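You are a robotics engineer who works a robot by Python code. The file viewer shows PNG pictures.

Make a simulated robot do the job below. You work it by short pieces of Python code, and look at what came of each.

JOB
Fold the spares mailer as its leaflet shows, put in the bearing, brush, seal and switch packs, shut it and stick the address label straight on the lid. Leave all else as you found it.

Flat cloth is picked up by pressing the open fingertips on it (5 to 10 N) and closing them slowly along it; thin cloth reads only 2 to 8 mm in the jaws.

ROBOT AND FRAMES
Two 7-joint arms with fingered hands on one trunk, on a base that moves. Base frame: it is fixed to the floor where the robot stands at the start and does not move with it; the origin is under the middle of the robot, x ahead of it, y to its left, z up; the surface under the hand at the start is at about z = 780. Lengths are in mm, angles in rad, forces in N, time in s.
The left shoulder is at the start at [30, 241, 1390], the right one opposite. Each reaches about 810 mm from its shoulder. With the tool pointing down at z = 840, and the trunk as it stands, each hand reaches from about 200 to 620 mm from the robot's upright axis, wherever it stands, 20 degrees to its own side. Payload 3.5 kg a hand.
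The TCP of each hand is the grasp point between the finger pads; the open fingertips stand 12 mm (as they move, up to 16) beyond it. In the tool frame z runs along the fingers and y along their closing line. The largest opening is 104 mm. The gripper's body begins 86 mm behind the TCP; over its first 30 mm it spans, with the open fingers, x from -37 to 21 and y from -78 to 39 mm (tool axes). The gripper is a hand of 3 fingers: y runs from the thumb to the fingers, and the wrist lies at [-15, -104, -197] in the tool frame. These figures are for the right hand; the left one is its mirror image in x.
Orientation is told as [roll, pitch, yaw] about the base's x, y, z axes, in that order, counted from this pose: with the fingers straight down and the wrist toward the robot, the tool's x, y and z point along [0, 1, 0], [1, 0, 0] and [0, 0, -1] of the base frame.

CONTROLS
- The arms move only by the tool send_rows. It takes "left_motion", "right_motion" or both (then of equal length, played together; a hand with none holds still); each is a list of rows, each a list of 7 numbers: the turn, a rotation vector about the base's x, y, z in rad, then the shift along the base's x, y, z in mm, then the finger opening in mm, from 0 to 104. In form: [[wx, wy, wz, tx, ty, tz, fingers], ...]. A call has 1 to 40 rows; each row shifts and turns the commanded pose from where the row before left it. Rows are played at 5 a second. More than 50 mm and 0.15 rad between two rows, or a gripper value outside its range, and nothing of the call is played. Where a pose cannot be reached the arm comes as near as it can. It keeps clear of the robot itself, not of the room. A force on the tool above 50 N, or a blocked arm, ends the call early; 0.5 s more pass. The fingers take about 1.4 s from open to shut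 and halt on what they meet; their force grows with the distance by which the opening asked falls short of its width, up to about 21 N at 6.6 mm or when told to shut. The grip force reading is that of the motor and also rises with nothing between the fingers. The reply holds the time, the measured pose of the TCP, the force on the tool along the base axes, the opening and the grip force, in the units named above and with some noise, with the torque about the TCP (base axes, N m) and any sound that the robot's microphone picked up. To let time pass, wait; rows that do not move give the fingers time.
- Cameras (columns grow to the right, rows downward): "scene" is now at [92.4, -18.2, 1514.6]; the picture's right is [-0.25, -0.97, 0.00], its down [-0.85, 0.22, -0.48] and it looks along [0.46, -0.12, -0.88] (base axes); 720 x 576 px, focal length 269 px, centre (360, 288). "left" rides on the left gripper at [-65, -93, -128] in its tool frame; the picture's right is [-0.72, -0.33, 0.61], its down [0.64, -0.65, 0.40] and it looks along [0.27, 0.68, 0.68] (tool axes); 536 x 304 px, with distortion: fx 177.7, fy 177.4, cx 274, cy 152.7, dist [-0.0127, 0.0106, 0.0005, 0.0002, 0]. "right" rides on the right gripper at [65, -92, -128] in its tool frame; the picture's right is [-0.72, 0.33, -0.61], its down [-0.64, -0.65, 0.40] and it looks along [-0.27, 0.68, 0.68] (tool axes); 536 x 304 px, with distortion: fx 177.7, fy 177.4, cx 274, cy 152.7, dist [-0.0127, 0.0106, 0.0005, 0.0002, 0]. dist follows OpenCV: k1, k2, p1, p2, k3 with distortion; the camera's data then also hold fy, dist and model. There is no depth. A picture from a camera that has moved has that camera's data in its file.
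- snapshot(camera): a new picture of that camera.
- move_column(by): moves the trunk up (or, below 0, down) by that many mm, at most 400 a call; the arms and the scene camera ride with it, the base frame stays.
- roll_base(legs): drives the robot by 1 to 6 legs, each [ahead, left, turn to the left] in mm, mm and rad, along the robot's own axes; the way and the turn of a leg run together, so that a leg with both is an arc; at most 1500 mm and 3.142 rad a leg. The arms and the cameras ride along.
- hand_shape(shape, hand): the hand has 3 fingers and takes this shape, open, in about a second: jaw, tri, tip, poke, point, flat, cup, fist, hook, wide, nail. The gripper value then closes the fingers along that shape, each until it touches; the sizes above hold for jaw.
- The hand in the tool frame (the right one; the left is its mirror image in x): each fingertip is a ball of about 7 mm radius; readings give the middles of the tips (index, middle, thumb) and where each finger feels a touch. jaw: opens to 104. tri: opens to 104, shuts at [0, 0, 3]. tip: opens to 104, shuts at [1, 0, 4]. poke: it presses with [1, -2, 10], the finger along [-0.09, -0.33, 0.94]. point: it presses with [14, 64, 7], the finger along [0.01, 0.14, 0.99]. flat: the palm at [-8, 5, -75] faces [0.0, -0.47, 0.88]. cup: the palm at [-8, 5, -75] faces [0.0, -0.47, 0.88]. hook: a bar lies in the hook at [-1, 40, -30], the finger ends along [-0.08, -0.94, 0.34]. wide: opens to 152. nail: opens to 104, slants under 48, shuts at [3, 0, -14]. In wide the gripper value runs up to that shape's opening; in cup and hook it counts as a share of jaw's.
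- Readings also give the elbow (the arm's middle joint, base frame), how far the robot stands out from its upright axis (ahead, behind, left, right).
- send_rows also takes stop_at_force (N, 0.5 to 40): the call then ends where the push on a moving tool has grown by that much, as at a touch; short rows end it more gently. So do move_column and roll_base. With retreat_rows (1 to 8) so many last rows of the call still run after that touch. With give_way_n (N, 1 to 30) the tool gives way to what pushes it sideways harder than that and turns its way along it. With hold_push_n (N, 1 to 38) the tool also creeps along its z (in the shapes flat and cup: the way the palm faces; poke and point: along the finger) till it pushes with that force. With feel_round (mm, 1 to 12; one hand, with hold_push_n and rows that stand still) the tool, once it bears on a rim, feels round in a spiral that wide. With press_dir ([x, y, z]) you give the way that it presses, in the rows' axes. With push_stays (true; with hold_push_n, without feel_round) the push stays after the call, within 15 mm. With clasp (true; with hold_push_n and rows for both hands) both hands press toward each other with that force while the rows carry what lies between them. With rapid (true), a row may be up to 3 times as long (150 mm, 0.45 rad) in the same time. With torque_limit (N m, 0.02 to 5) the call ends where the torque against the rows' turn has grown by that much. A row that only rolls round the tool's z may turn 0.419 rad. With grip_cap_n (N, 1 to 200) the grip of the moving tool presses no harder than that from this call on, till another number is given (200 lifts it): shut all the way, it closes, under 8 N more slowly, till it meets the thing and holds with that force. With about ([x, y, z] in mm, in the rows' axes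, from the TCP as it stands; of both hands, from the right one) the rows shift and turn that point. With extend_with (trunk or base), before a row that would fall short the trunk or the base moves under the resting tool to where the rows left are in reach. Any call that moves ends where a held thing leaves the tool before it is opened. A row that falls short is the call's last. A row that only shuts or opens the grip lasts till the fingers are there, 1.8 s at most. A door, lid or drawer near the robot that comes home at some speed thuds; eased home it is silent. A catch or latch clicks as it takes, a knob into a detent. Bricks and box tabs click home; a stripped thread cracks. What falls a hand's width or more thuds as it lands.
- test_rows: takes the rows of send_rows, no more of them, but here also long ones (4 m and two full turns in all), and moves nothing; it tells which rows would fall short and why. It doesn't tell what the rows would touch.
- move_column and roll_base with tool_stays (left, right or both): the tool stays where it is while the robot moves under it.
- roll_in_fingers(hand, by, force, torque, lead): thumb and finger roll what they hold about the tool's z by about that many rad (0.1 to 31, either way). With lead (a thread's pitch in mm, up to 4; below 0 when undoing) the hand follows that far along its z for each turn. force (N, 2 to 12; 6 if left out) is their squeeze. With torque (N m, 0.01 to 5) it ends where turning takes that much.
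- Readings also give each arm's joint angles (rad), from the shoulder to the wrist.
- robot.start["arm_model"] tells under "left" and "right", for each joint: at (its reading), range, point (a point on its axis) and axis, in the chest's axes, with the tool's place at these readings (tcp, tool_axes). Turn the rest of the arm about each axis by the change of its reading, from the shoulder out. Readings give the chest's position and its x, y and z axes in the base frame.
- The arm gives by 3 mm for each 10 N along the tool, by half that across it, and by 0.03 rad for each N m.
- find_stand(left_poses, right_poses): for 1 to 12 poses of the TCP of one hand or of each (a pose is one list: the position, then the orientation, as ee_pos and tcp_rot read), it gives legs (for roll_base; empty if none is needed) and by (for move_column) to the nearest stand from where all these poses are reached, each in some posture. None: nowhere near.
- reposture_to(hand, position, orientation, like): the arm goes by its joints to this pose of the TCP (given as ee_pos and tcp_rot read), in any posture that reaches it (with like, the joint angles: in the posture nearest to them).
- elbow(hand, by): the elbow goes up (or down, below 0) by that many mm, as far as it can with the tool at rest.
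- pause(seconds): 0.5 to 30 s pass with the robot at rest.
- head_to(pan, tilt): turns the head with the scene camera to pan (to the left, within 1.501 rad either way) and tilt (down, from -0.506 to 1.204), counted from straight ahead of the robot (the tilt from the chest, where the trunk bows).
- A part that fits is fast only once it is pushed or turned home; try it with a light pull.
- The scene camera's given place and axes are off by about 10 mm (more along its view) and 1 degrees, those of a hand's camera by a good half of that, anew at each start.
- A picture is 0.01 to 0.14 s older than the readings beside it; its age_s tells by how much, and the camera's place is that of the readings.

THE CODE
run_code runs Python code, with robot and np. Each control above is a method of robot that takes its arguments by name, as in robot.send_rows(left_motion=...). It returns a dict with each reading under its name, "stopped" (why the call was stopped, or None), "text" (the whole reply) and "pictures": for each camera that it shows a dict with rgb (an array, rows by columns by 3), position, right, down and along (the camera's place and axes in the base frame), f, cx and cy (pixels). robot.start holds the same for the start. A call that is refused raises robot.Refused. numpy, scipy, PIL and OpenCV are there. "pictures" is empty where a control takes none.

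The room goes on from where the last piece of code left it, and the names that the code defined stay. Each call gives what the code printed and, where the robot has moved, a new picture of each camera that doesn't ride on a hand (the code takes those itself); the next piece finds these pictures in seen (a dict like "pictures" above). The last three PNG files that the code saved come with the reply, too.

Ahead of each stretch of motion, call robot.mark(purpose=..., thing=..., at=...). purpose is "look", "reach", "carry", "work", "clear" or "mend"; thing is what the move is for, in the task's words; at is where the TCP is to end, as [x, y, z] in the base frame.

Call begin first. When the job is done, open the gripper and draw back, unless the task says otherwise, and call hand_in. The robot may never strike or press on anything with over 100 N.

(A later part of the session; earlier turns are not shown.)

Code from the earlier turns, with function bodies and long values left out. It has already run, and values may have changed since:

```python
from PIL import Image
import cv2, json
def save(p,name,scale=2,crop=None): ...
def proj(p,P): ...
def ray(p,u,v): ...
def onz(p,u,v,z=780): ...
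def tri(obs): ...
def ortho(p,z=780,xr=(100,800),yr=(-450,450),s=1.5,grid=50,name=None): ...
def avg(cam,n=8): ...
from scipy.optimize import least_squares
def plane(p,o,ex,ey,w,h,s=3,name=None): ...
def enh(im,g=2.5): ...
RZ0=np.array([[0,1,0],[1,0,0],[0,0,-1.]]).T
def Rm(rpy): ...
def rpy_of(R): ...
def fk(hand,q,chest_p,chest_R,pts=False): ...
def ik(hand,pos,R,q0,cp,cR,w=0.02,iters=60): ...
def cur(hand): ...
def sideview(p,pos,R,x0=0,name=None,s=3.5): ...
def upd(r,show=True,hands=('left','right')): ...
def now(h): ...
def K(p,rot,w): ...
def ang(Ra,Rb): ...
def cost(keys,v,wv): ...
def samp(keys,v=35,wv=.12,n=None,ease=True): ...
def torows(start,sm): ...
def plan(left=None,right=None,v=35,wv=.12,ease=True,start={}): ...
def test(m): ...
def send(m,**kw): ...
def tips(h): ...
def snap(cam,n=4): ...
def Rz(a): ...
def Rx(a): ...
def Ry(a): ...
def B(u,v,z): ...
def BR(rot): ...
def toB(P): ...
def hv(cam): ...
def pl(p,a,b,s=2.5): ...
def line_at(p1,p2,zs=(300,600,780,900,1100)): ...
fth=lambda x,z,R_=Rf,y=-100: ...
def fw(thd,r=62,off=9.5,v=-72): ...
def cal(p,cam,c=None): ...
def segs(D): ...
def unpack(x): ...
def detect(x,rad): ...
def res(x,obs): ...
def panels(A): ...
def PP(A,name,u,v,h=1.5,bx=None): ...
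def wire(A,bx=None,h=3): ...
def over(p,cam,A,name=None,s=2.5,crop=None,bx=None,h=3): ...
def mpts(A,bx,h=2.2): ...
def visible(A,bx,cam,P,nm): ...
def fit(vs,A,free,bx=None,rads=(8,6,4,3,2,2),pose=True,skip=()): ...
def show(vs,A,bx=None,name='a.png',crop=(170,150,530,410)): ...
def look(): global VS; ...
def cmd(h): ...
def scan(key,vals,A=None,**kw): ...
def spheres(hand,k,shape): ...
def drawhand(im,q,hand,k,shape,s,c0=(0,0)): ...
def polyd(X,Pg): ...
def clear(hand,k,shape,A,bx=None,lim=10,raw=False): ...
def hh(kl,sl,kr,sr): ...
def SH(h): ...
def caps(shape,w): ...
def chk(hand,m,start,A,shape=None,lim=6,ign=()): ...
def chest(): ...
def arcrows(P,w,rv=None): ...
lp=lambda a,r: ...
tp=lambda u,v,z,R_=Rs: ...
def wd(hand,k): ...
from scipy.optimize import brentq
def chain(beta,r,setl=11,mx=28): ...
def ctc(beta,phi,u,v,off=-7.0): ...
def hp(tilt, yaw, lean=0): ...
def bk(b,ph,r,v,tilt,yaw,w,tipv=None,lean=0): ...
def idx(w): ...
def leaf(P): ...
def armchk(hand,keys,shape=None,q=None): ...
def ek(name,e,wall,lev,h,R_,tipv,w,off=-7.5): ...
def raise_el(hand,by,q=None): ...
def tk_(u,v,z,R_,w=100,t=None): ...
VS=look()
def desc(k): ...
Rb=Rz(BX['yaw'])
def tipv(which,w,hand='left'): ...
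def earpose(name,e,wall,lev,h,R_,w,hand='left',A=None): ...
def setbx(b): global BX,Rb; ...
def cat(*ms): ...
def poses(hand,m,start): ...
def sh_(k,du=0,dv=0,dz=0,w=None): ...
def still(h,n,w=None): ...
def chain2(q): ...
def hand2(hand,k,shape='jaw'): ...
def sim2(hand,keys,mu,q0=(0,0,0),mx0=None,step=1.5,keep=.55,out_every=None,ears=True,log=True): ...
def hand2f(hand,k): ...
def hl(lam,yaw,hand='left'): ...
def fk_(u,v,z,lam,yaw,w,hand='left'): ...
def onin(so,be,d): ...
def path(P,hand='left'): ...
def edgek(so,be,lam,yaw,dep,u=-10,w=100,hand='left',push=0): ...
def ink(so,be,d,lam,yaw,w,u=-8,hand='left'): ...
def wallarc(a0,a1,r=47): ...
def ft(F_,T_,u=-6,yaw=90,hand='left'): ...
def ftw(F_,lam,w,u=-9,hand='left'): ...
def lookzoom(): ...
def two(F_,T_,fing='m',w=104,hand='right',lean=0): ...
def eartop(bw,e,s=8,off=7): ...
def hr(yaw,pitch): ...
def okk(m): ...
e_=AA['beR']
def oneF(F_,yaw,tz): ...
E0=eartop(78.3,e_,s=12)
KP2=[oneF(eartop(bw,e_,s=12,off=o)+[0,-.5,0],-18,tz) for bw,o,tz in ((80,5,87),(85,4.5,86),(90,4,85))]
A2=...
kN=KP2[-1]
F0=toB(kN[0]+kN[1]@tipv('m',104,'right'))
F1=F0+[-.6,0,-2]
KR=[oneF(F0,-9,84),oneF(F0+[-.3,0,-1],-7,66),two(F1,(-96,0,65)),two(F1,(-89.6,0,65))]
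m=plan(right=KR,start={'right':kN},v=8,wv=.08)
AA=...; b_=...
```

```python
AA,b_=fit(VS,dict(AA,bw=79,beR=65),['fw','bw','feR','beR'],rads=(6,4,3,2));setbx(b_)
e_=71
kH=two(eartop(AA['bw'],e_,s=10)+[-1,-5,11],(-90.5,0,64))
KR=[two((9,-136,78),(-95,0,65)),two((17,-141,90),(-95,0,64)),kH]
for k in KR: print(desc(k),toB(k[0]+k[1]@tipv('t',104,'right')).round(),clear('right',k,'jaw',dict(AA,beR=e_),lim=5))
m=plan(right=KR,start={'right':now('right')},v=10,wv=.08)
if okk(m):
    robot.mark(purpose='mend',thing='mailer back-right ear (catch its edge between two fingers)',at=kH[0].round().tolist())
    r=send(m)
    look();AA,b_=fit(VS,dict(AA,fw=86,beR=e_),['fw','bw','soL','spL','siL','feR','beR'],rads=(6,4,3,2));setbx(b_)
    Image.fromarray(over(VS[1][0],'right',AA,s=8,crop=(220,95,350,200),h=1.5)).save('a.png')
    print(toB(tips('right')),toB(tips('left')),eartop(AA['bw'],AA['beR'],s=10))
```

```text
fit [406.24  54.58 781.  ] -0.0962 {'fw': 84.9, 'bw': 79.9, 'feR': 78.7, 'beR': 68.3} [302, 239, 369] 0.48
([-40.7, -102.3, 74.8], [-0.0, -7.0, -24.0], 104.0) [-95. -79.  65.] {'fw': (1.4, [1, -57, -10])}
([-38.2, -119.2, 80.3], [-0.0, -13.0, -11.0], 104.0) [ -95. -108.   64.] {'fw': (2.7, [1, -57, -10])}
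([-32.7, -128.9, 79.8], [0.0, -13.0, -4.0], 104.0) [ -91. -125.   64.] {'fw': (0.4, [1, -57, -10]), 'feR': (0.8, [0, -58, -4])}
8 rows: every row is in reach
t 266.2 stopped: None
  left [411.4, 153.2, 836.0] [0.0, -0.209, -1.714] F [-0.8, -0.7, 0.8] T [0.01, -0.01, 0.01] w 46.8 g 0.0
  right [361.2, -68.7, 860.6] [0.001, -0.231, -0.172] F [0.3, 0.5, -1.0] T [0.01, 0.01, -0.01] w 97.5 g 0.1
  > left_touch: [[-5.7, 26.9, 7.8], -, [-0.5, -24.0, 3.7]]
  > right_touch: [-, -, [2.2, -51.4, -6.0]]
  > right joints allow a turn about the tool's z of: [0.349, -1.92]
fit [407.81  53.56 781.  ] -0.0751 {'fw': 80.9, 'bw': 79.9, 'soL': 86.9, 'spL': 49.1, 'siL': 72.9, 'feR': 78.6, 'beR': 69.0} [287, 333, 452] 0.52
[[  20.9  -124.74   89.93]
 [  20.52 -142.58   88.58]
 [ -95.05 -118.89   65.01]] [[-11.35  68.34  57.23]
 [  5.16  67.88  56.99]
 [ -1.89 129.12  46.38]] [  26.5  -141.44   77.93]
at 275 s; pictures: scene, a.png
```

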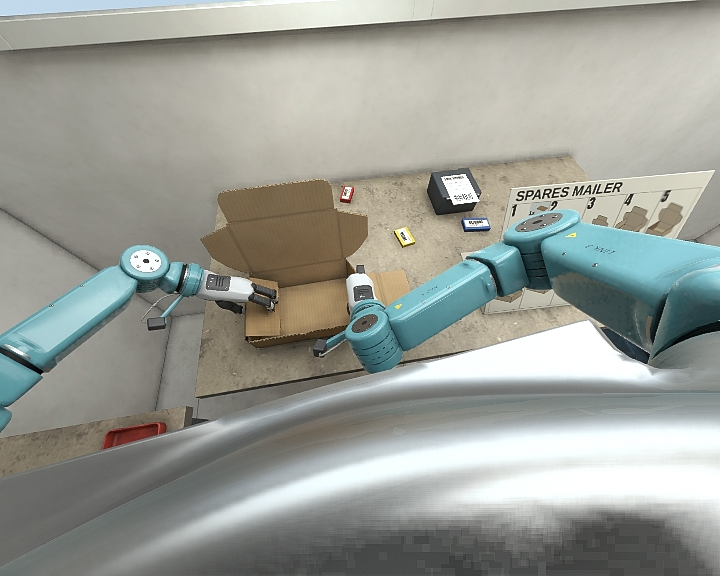

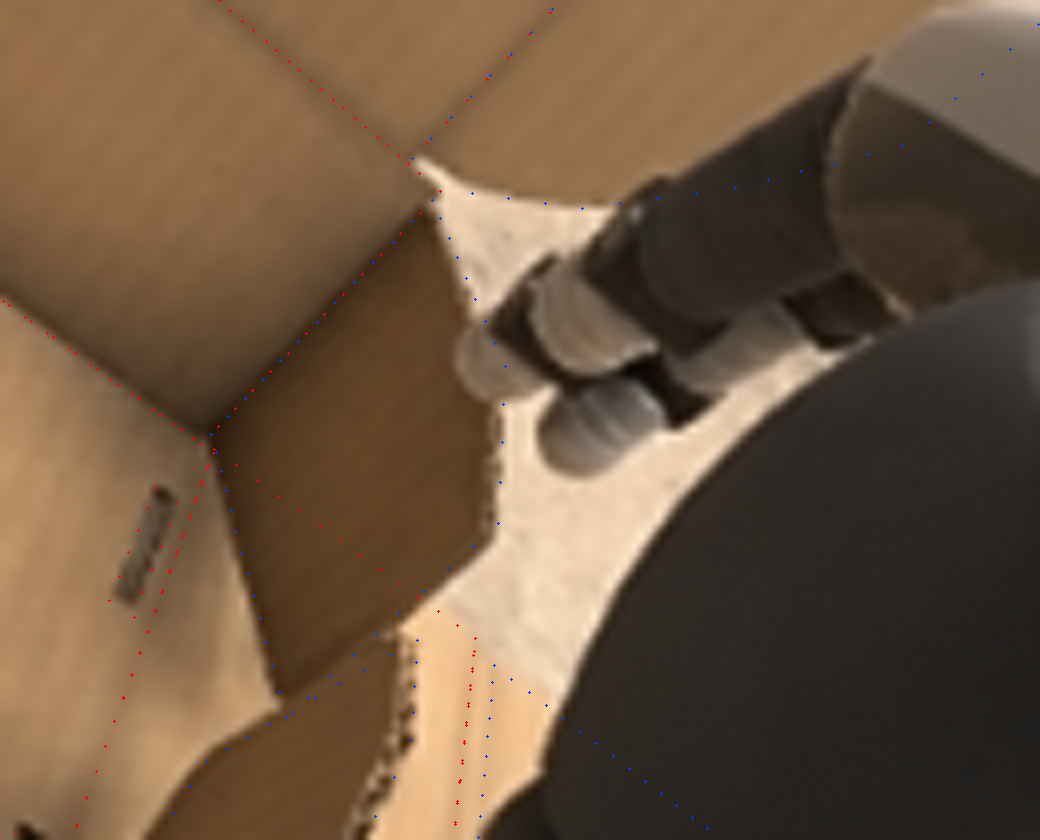

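```python
e_=AA['beR'];LN=12
def oneF(F_,yaw,tz):
    a=tipv('m',104,'right');d=a-tipv('t',104,'right');R_=lambda p_:Rb@Rz(np.radians(yaw))@Ry(p_)@Rx(np.radians(LN))@RZ0
    p_=brentq(lambda p_:F_[2]-(R_(p_)@d)[2]-tz,-1,1);return K(B(*F_)-R_(p_)@a,R_(p_),104)
nout=np.array([np.cos(np.radians(e_)),-np.sin(np.radians(e_)),0])
def grv(bw,o): return eartop(bw,e_,s=10,off=o)+5*nout
KR=[two((21,-143,92),(-96.5,0,80),lean=4),oneF(grv(80,6)+[-2,0,9],-18,92),oneF(grv(80,6)+[0,0,1],-26,90)]
KP2=[oneF(grv(bw,o),-26,tz) for bw,o,tz in ((82,4.5,88),(87,4,86),(91.5,2.5,85))]
for k in KR+KP2: print([toB(k[0]+k[1]@tipv(f,104,'right')).round().tolist() for f in 'imt'],armchk('right',[k]))
m=cat(plan(right=KR,v=12,wv=.08),plan(right=KP2,start={'right':KR[-1]},v=4.5,wv=.07))
if okk(m):
    robot.mark(purpose='mend',thing='mailer back wall (upright by its right ear)',at=KP2[-1][0].round().tolist())
    r=send(m)
    look()
    for g in (80,89): A2,b_=fit(VS,dict(AA,bw=g),['fw','bw','feR','beR'],rads=(8,5,3,2))
    Image.fromarray(over(VS[1][0],'right',A2,s=8,crop=(220,95,350,200),h=1.5,bx=b_)).save('a.png')
    print(toB(tips('right')),toB(tips('left')))
```

```text
[[22.0, -126.0, 94.0], [21.0, -143.0, 92.0], [-96.0, -125.0, 80.0]] [(332.5, 131)]
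[[32.0, -130.0, 90.0], [26.0, -146.0, 86.0], [-83.0, -99.0, 92.0]] [(342.9, 133)]
[[36.0, -131.0, 82.0], [28.0, -146.0, 78.0], [-73.0, -85.0, 90.0]] [(360.9, 133)]
[[34.0, -131.0, 78.0], [26.0, -146.0, 74.0], [-75.0, -84.0, 88.0]] [(361.7, 133)]
[[28.0, -131.0, 72.0], [20.0, -146.0, 68.0], [-81.0, -85.0, 86.0]] [(360.8, 134)]
[[24.0, -131.0, 66.0], [16.0, -145.0, 62.0], [-85.0, -85.0, 85.0]] [(361.3, 135)]
14 rows: every row is in reach
t 280.2 stopped: None
  left [410.9, 153.4, 835.8] [0.0, -0.209, -1.714] F [0.7, -0.3, 0.1] T [-0.02, 0.01, 0.01] w 47.7 g 0.2
  right [369.1, -55.7, 860.8] [0.215, 0.148, -0.53] F [-1.7, -1.0, 10.2] T [-0.26, -0.45, -0.1] w 98.0 g 0.0
  > left_touch: [[-5.6, 26.5, 8.1], -, [-0.2, -25.7, 4.1]]
  > right_touch: [[2.7, 66.0, 6.2], [-7.0, 62.8, 10.3], -]
  > right joints allow a turn about the tool's z of: [1.222, -6.283]
fit [409.63  54.05 781.  ] -0.069 {'fw': 79.7, 'bw': 81.6, 'feR': 78.1, 'beR': 73.3} [273, 214, 262] 0.77
fit [409.38  54.05 781.  ] -0.0674 {'fw': 79.9, 'bw': 90.0, 'feR': 78.0, 'beR': 68.6} [336, 286, 408] 0.66
[[  24.52 -131.11   69.38]
 [  17.66 -146.49   65.26]
 [ -83.7   -85.47   87.8 ]] [[-12.53  70.5   57.54]
 [  4.65  68.04  56.79]
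 [ -2.49 130.96  44.91]]
at 280 s; pictures: scene, a.png
```

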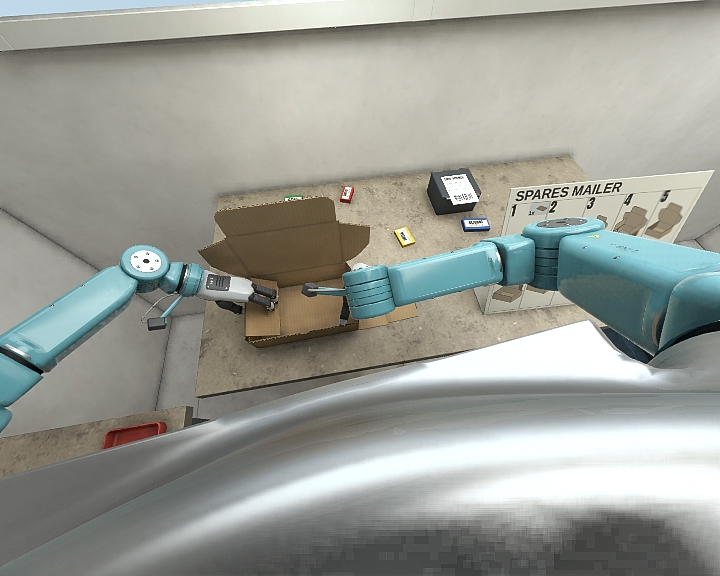

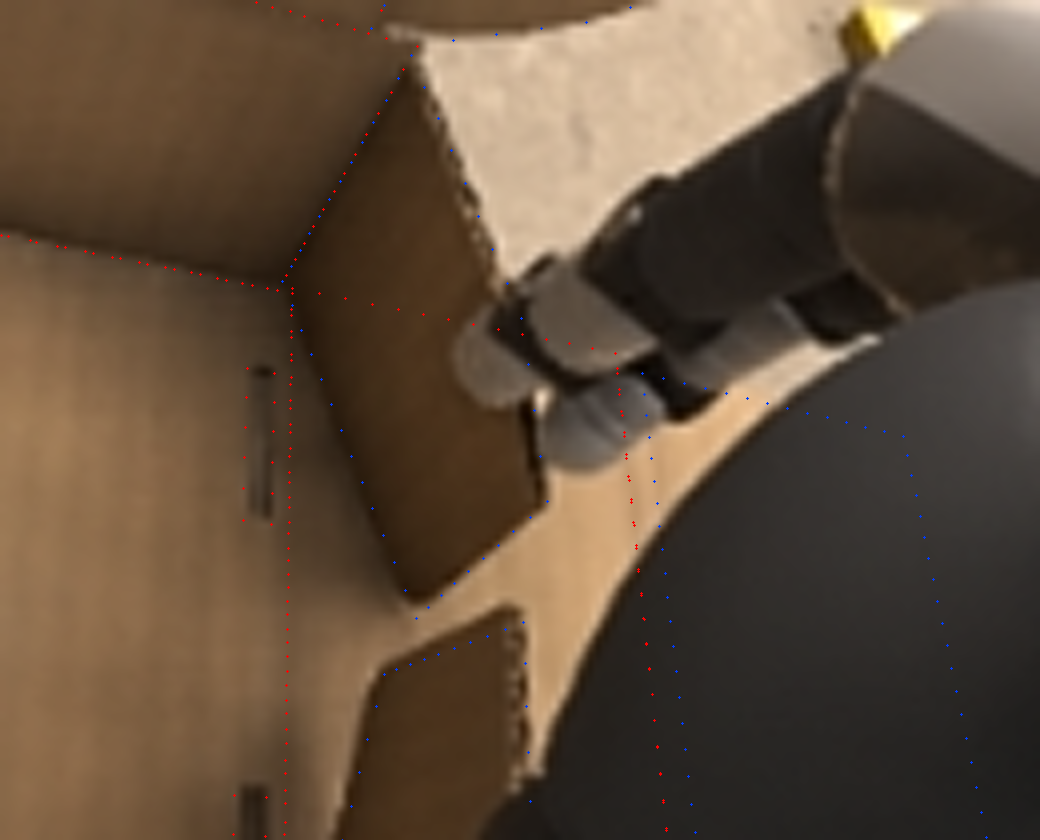

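```python
setbx(b_);AA=A2
gv=(tipv('m',104,'right')+tipv('i',104,'right'))/2;kN=KP2[-1];G0=kN[0]+kN[1]@gv;print(toB(G0))
def twoG(G_,tu,tz):
    d=gv-tipv('t',104,'right');R_=lambda x:Rb@Rz(x[0])@Ry(x[1])@Rx(np.radians(LN))@RZ0
    x=least_squares(lambda x:(toB(G_-R_(x)@d)-[tu,0,tz])[[0,2]],[-.4,0]).x;return K(G_-R_(x)@gv,R_(x),104)
G1=G0+Rb@np.array([-2.5,0,.3])
KR=[twoG(G1,-95,87),twoG(G1,-97,75),twoG(G1,-94,67),twoG(G0+Rb@np.array([-2,0,-.5]),-88.6,65)]
for k in KR: print(desc(k),toB(k[0]+k[1]@tipv('t',104,'right')).round(),clear('right',k,'jaw',AA,lim=5))
m=plan(right=KR,start={'right':kN},v=8,wv=.08)
if okk(m):
    robot.mark(purpose='work',thing='mailer front wall (upright)',at=KR[-1][0].round().tolist())
    r=send(m)
    look()
    for g in (80,89): A2,b_=fit(VS,dict(AA,fw=87,bw=g),['fw','bw','soL','spL','siL','feR','beR'],rads=(6,4,3,2))
    show(VS,A2,bx=b_,crop=(130,150,490,410))
    print(toB(tips('right')),toB(tips('left')))
```

```text
[  17.3  -138.83   64.41]
([-38.9, -118.5, 79.0], [12.0, 10.0, -19.0], 104.0) [-95. -99.  87.] {'beR': (-3.1, [-11, 59, 4])}
([-40.2, -118.7, 73.1], [12.0, 4.0, -18.0], 104.0) [-97. -99.  75.] {'fw': (-1.5, [0, -60, 2]), 'beR': (-3.1, [-11, 59, 4])}
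([-38.9, -114.4, 69.2], [12.0, 0.0, -23.0], 104.0) [-94. -91.  67.] {'fw': (-5.7, [0, -58, -4]), 'beR': (-3.2, [-11, 59, 4])}
([-36.0, -109.5, 67.8], [12.0, -0.0, -28.0], 104.0) [-89. -81.  65.] {'fw': (-8.6, [0, -60, 2]), 'beR': (-3.9, [-11, 59, 4])}
7 rows: every row is in reach
t 282.2 stopped: None
  left [411.3, 153.4, 836.0] [0.0, -0.209, -1.714] F [0.0, -0.1, 0.9] T [-0.02, 0.0, -0.01] w 47.4 g 0.0
  right [365.9, -54.9, 848.8] [0.21, -0.006, -0.559] F [-0.6, -0.5, 0.6] T [-0.02, -0.01, 0.03] w 99.8 g 0.2
  > left_touch: [[-5.9, 26.3, 9.8], -, [0.9, -25.4, 4.1]]
  > right_touch: [-, [-8.8, 58.3, 9.9], [2.4, -50.3, -5.9]]
  > right joints allow a turn about the tool's z of: [0.873, -6.283]
fit [410.09  53.17 781.  ] -0.0618 {'fw': 87.3, 'bw': 81.5, 'soL': 85.7, 'spL': 44.2, 'siL': 77.9, 'feR': 78.4, 'beR': 71.3} [246, 189, 231] 0.74
fit [410.3   53.44 781.  ] -0.0618 {'fw': 87.1, 'bw': 89.9, 'soL': 85.9, 'spL': 43.7, 'siL': 78.1, 'feR': 78.1, 'beR': 70.2} [292, 264, 388] 0.67
[[  15.04 -133.2    66.25]
 [  10.59 -148.33   61.96]
 [ -88.34  -83.07   65.61]] [[-11.69  70.28  57.05]
 [  4.04  67.43  56.99]
 [ -2.61 130.4   45.11]]
at 282 s; pictures: scene, left.png, right.png, scene.png
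```

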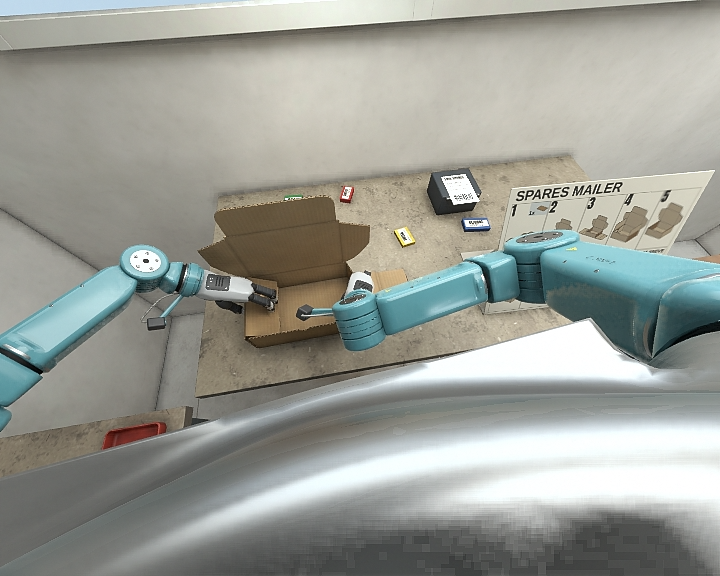

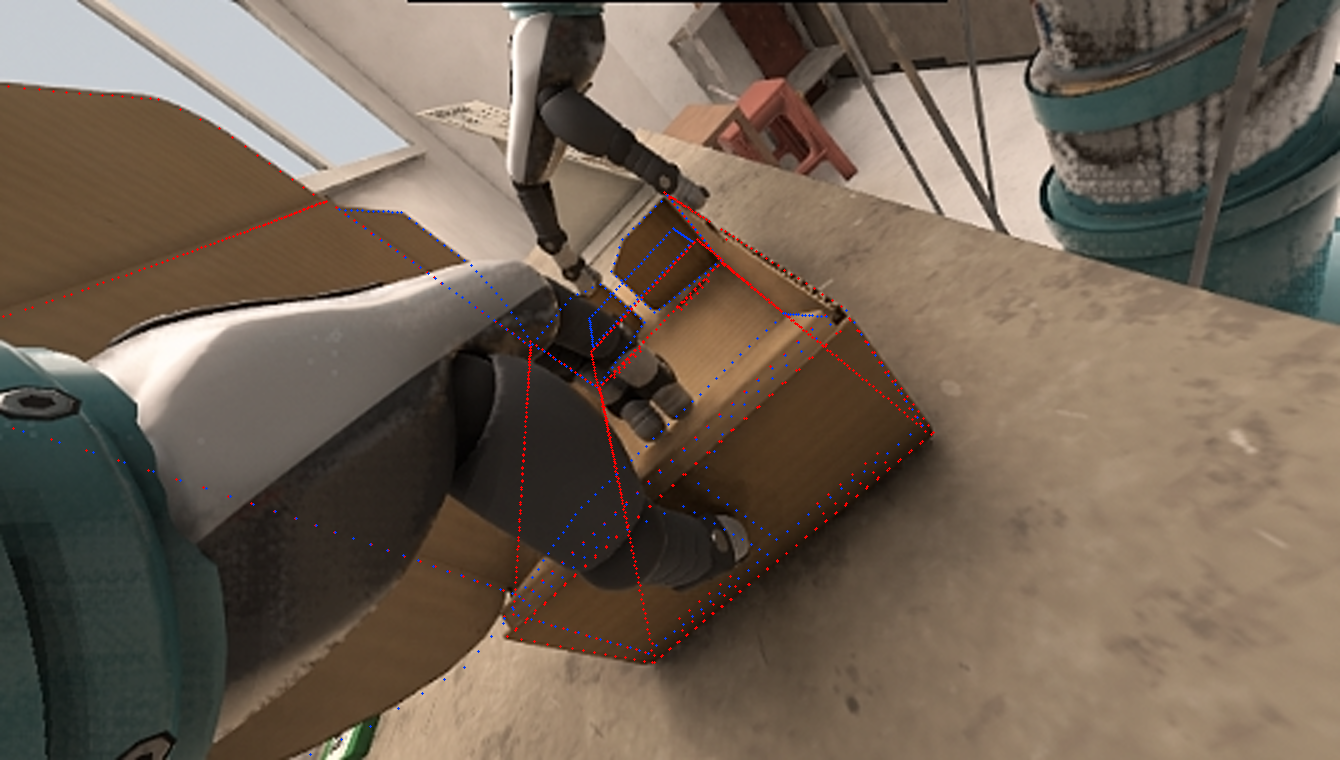

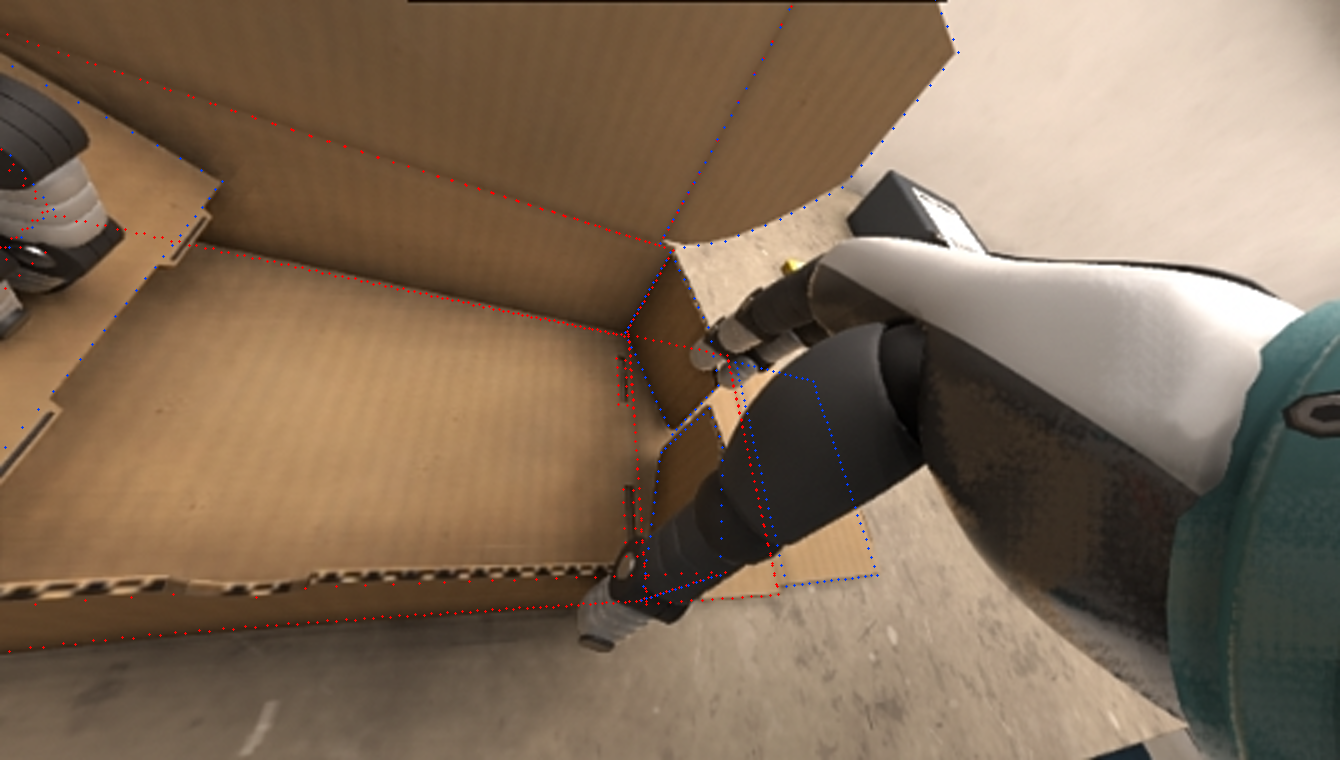

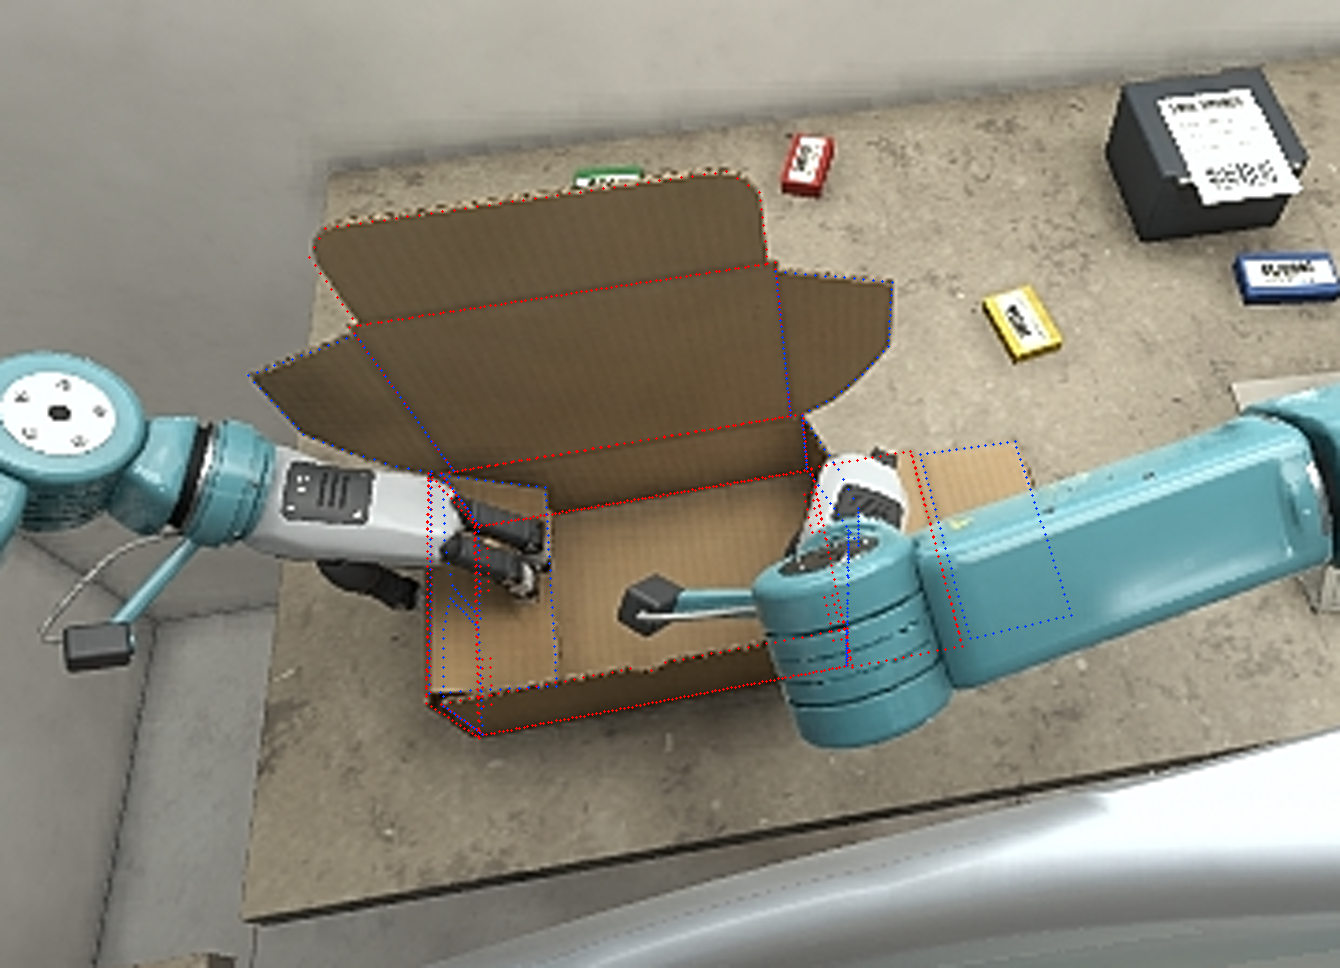

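```python
setbx(b_);AA=A2
KB=[ft(np.array(F_,float),T_,u=-10) for F_,T_ in (((73,46),(129.5,38)),((82,36),(129.5,33)),((94,29),(129.5,30)),((107,27),(128.5,29)))]
KB[-1]=K(KB[-1][0],KB[-1][1],0)
print([desc(k) for k in KB],desc(now('left')))
m=cat(plan(left=KB,v=3.2,wv=.045,ease=False),still('left',2,0))
n=len(m['left_motion']);m['right_motion']=[[0,0,0,.5,0,-.9,104],[0,0,0,.4,0,-.8,104]]+[[0,0,0,0,0,0,104]]*(n-2)
if okk(m):
    robot.mark(purpose='work',thing='mailer left inner wall (pinch it against the ears)',at=KB[-1][0].round().tolist())
    r=send(m)
    look()
    for g in ((60,110),(85,92)): A2,b_=fit(VS,dict(AA,soL=89,spL=g[0],siL=g[1]),['fw','bw','soL','spL','siL'],rads=(6,4,3,2))
    show(VS,A2,bx=b_,crop=(130,150,490,410))
    print(toB(tips('right')),toB(tips('left')))
```

```text
[([-4.0, 101.2, 45.5], [0.0, -8.0, -90.0], 42.063561052566634), ([-4.0, 105.5, 38.0], [0.0, -4.0, -90.0], 32.59464255564905), ([-4.0, 111.2, 33.0], [0.0, 2.0, -90.0], 20.514081714159524), ([-4.0, 116.9, 31.4], [0.0, 5.0, -90.0], 0.0)] ([-5.2, 99.8, 55.0], [0.0, -12.0, -95.0], 47.0)
12 rows: every row is in reach
t 285.0 stopped: None
  left [415.3, 168.7, 814.6] [0.0, 0.092, -1.629] F [-0.3, -2.9, 5.0] T [-0.08, 0.0, 0.04] w 12.1 g 21.1
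  right [368.1, -53.5, 848.3] [0.211, -0.005, -0.562] F [-0.5, -0.1, 1.9] T [-0.06, -0.06, -0.01] w 98.6 g 0.1
  > left_mean force: [-0.12, -2.88, 6.22]
  > left_touch: [[-6.8, 7.0, 3.0], [10.2, 5.5, 1.9], [-1.3, -3.0, 1.2]]
  > right_mean force: [-0.41, 0.04, 0.94]
  > right_touch: [-, [-8.0, 59.5, 10.0], -]
  > left joints allow a turn about the tool's z of: [2.443, -3.142]
  > right joints allow a turn about the tool's z of: [0.873, -6.283]
fit [412.67  51.12 781.  ] -0.0454 {'fw': 85.2, 'bw': 89.5, 'soL': 89.8, 'spL': -30.9, 'siL': 191.9} [280, 265, 389] 0.55
fit [412.69  51.14 781.  ] -0.0455 {'fw': 85.1, 'bw': 89.6, 'soL': 90.4, 'spL': 131.3, 'siL': 45.8} [279, 263, 401] 0.54
[[  18.29 -131.42   66.21]
 [  12.   -146.54   60.58]
 [ -88.62  -80.37   64.84]] [[ -9.28 104.26  29.37]
 [  9.22 104.45  30.18]
 [ -2.85 123.64  32.96]]
at 285 s; pictures: scene, left.png, right.png, scene.png
```

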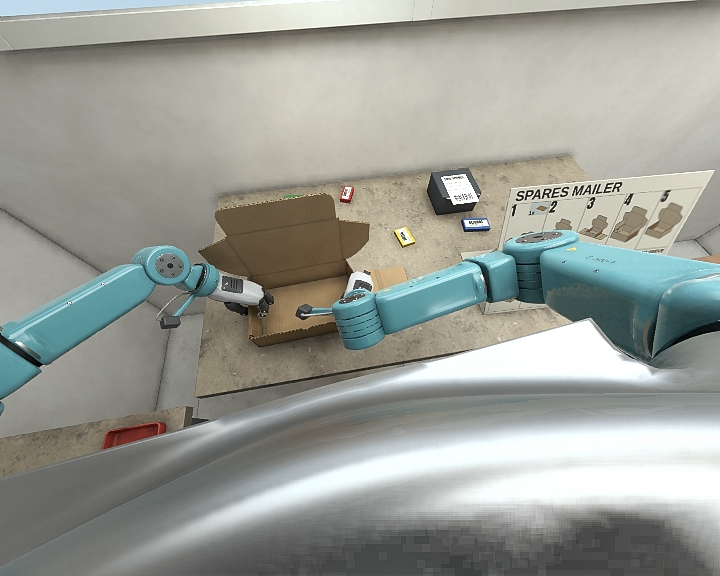

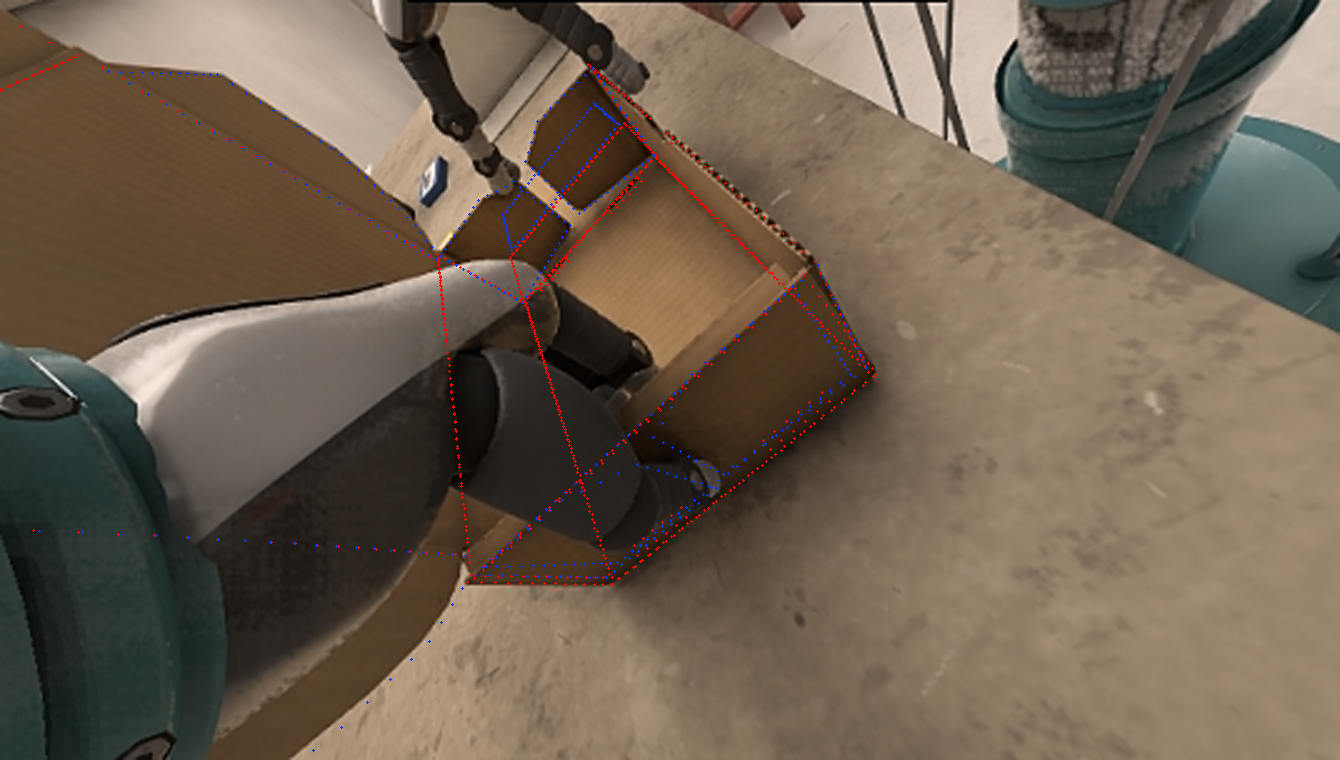

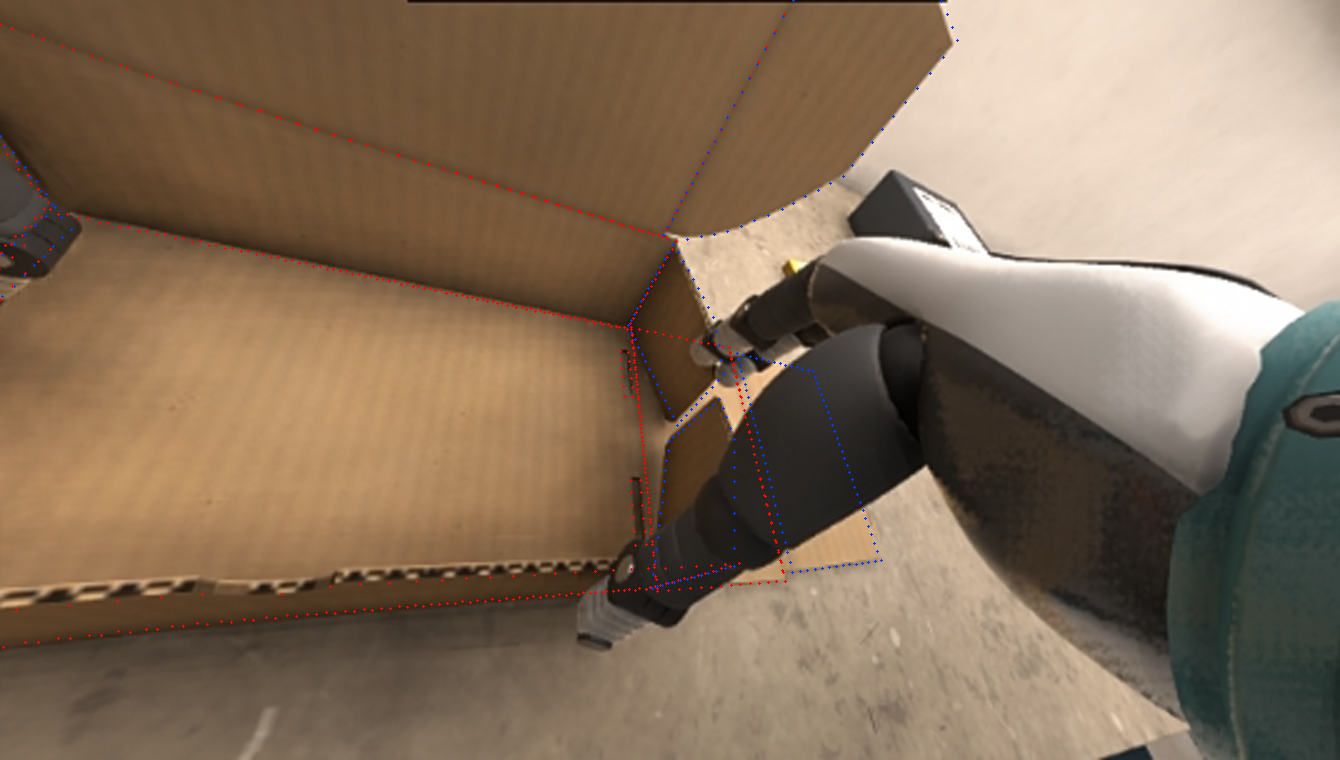

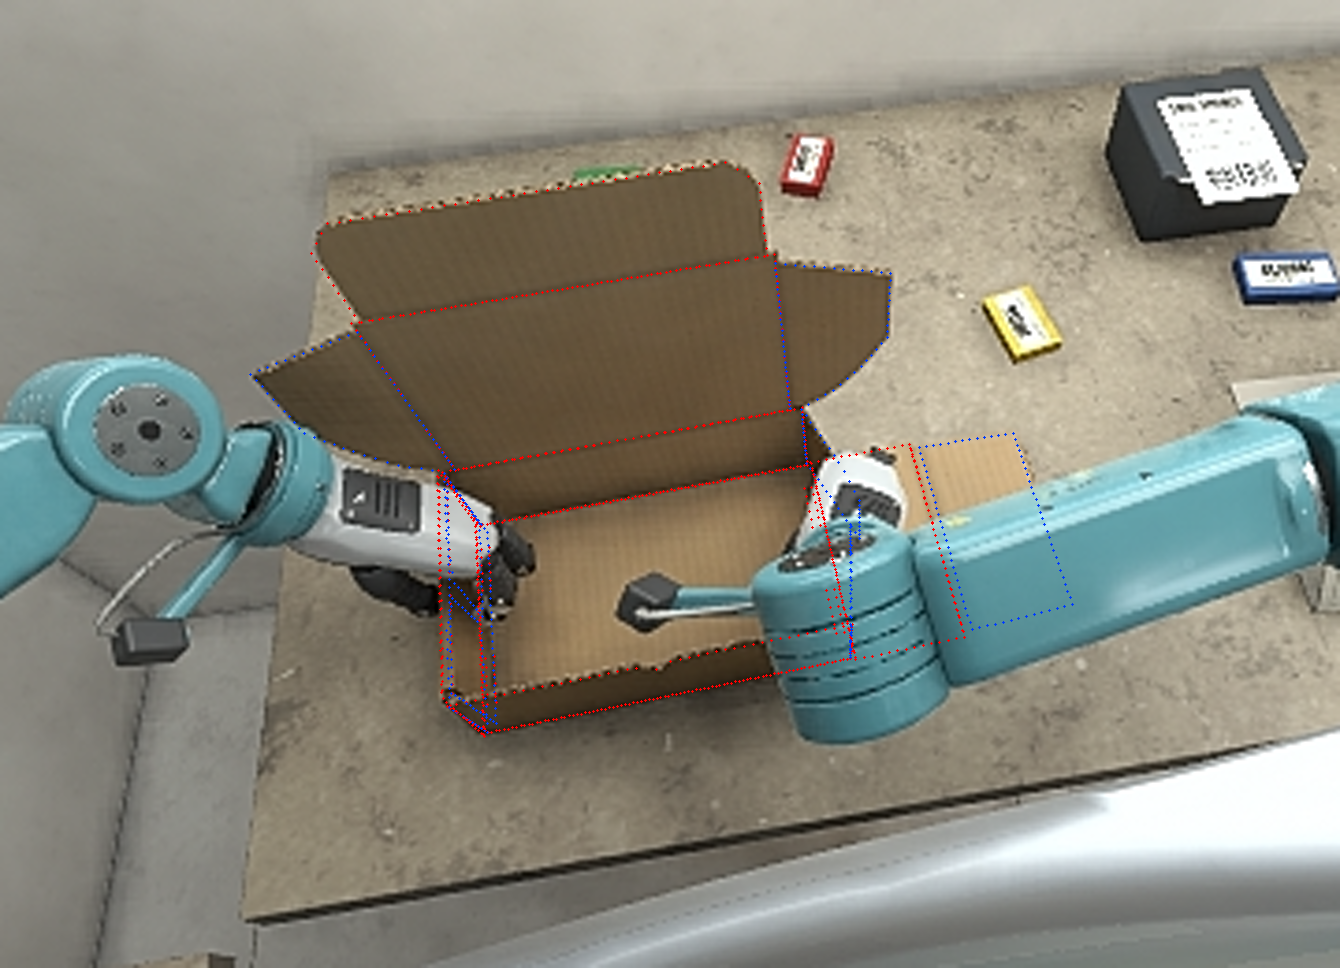

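```python
setbx(b_);AA=dict(A2,spL=80,siL=96)
print(r['text'])
a=cv2.resize(VS[0][0]['rgb'][80:170,240:370],None,fx=9,fy=9,interpolation=cv2.INTER_CUBIC);b=cv2.resize(snap('scene',8)['rgb'][290:360,230:300],None,fx=11,fy=11,interpolation=cv2.INTER_CUBIC)
Image.fromarray(np.clip((a/255.)**.7*300,0,255).astype(np.uint8)).save('a.png');Image.fromarray(np.clip((b/255.)**.7*300,0,255).astype(np.uint8)).save('b.png')
```

```text
time: 285.0
left_ee_pos: [415.3, 168.7, 814.6]
left_tcp_rot: [0.0, 0.092, -1.629]
left_wrist_force: [-0.3, -2.9, 5.0]
left_mean force: [-0.12, -2.88, 6.22]
left_torque: [-0.08, 0.0, 0.04]
left_width: 12.1
left_grip_force: 21.1
left_shape: jaw
left_fingertips: [[-7.2, 11.4, 3.2], [11.3, 11.2, 2.4], [-0.7, -8.2, 1.4]]
left_touch: [[-6.8, 7.0, 3.0], [10.2, 5.5, 1.9], [-1.3, -3.0, 1.2]]
left_joint angles: [0.86, 0.716, -1.264, 1.489, 1.513, -0.977, -1.087]
left_elbow: [227.4, 414.9, 1113.0]
right_ee_pos: [368.1, -53.5, 848.3]
right_tcp_rot: [0.211, -0.005, -0.562]
right_wrist_force: [-0.5, -0.1, 1.9]
right_mean force: [-0.41, 0.04, 0.94]
right_torque: [-0.06, -0.06, -0.01]
right_width: 98.6
right_grip_force: 0.1
right_shape: jaw
right_fingertips: [[6.0, 57.8, 2.7], [-11.1, 59.5, 4.8], [-0.5, -60.5, 2.1]]
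right_touch: [-, [-8.0, 59.5, 10.0], -]
right_joint angles: [0.855, 0.37, -1.663, 1.958, 0.103, -1.763, 2.229]
right_elbow: [250.6, -318.7, 1069.9]
left joints allow a turn about the tool's z of: [2.443, -3.142]
right joints allow a turn about the tool's z of: [0.873, -6.283]
trunk travel left (down, up): [-375.0, 379.0]
robot x, y, heading: [0.1, -4.5, 0.001]
stands out: [486.0, 240.0, 490.0, 379.0]
chest position: [27.2, -0.6, 1282.0]
chest axes: [[0.9972, 0.0, -0.0748], [0.0, 1.0, 0.0003], [0.0748, -0.0003, 0.9972]]
head pan, tilt: [-0.255, 1.073]
at 285 s; pictures: a.png, b.png
```

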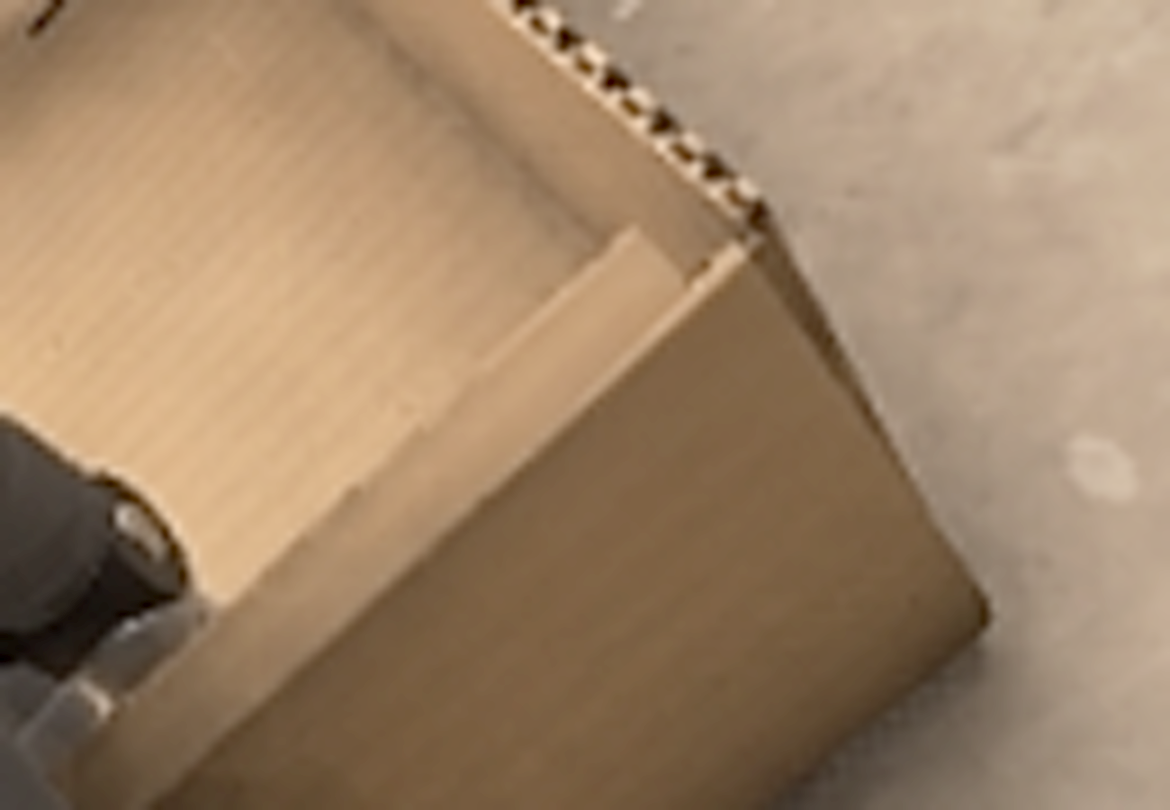

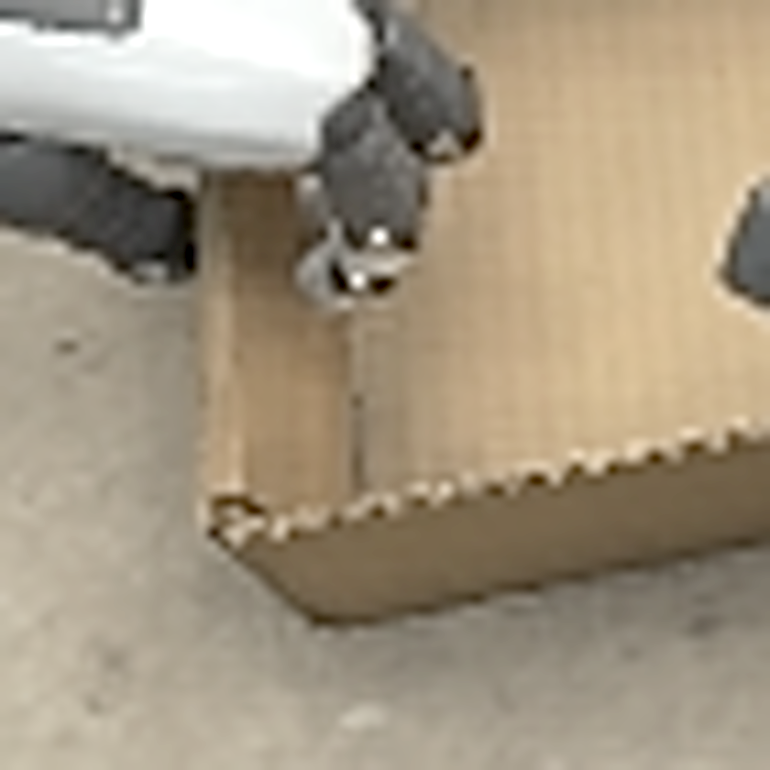

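```python
robot.mark(purpose='work',thing='mailer left inner wall (press its tabs home)',at=(now('left')[0]-[0,0,4]).round().tolist())
r=send(still('left',3,0),hold_push_n=30,press_dir=[0,0,-1])
print(r['left_fingertips'])
look()
def cornerzoom():
    a=cv2.resize(VS[0][0]['rgb'][80:170,240:370],None,fx=9,fy=9,interpolation=cv2.INTER_CUBIC);b=cv2.resize(snap('scene',8)['rgb'][290:360,230:300],None,fx=11,fy=11,interpolation=cv2.INTER_CUBIC)
    Image.fromarray(np.clip((a/255.)**.7*300,0,255).astype(np.uint8)).save('a.png');Image.fromarray(np.clip((b/255.)**.7*300,0,255).astype(np.uint8)).save('b.png')
cornerzoom()
A2,b_=fit(VS,dict(AA,spL=85,siL=95),['fw','bw','soL'],rads=(4,3,2))
```

```text
t 286.1 stopped: None
  left [415.4, 167.4, 809.5] [0.002, 0.089, -1.627] F [-1.9, -0.3, 19.0] T [-0.07, 0.02, -0.02] w 12.9 g 21.2
  right [367.6, -53.2, 848.1] [0.213, -0.004, -0.561] F [0.5, 0.3, 0.1] T [-0.03, -0.01, -0.02] w 103.0 g 0.1
  > left_mean force: [-1.13, -0.94, 16.28]
  > left_touch: [[-5.0, 5.8, 2.2], [10.8, 4.4, 2.1], [-0.4, -4.1, 1.0]]
  > right_mean force: [-0.1, -0.15, 0.5]
  > left joints allow a turn about the tool's z of: [2.269, -3.316]
[[-5.8, 9.8, 2.9], [11.3, 10.6, 1.3], [-0.7, -8.2, 1.4]]
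fit [413.57  50.72 781.  ] -0.0472 {'fw': 85.0, 'bw': 89.7, 'soL': 89.9} [295, 221, 408] 0.74
at 286 s; pictures: scene, a.png, b.png
```

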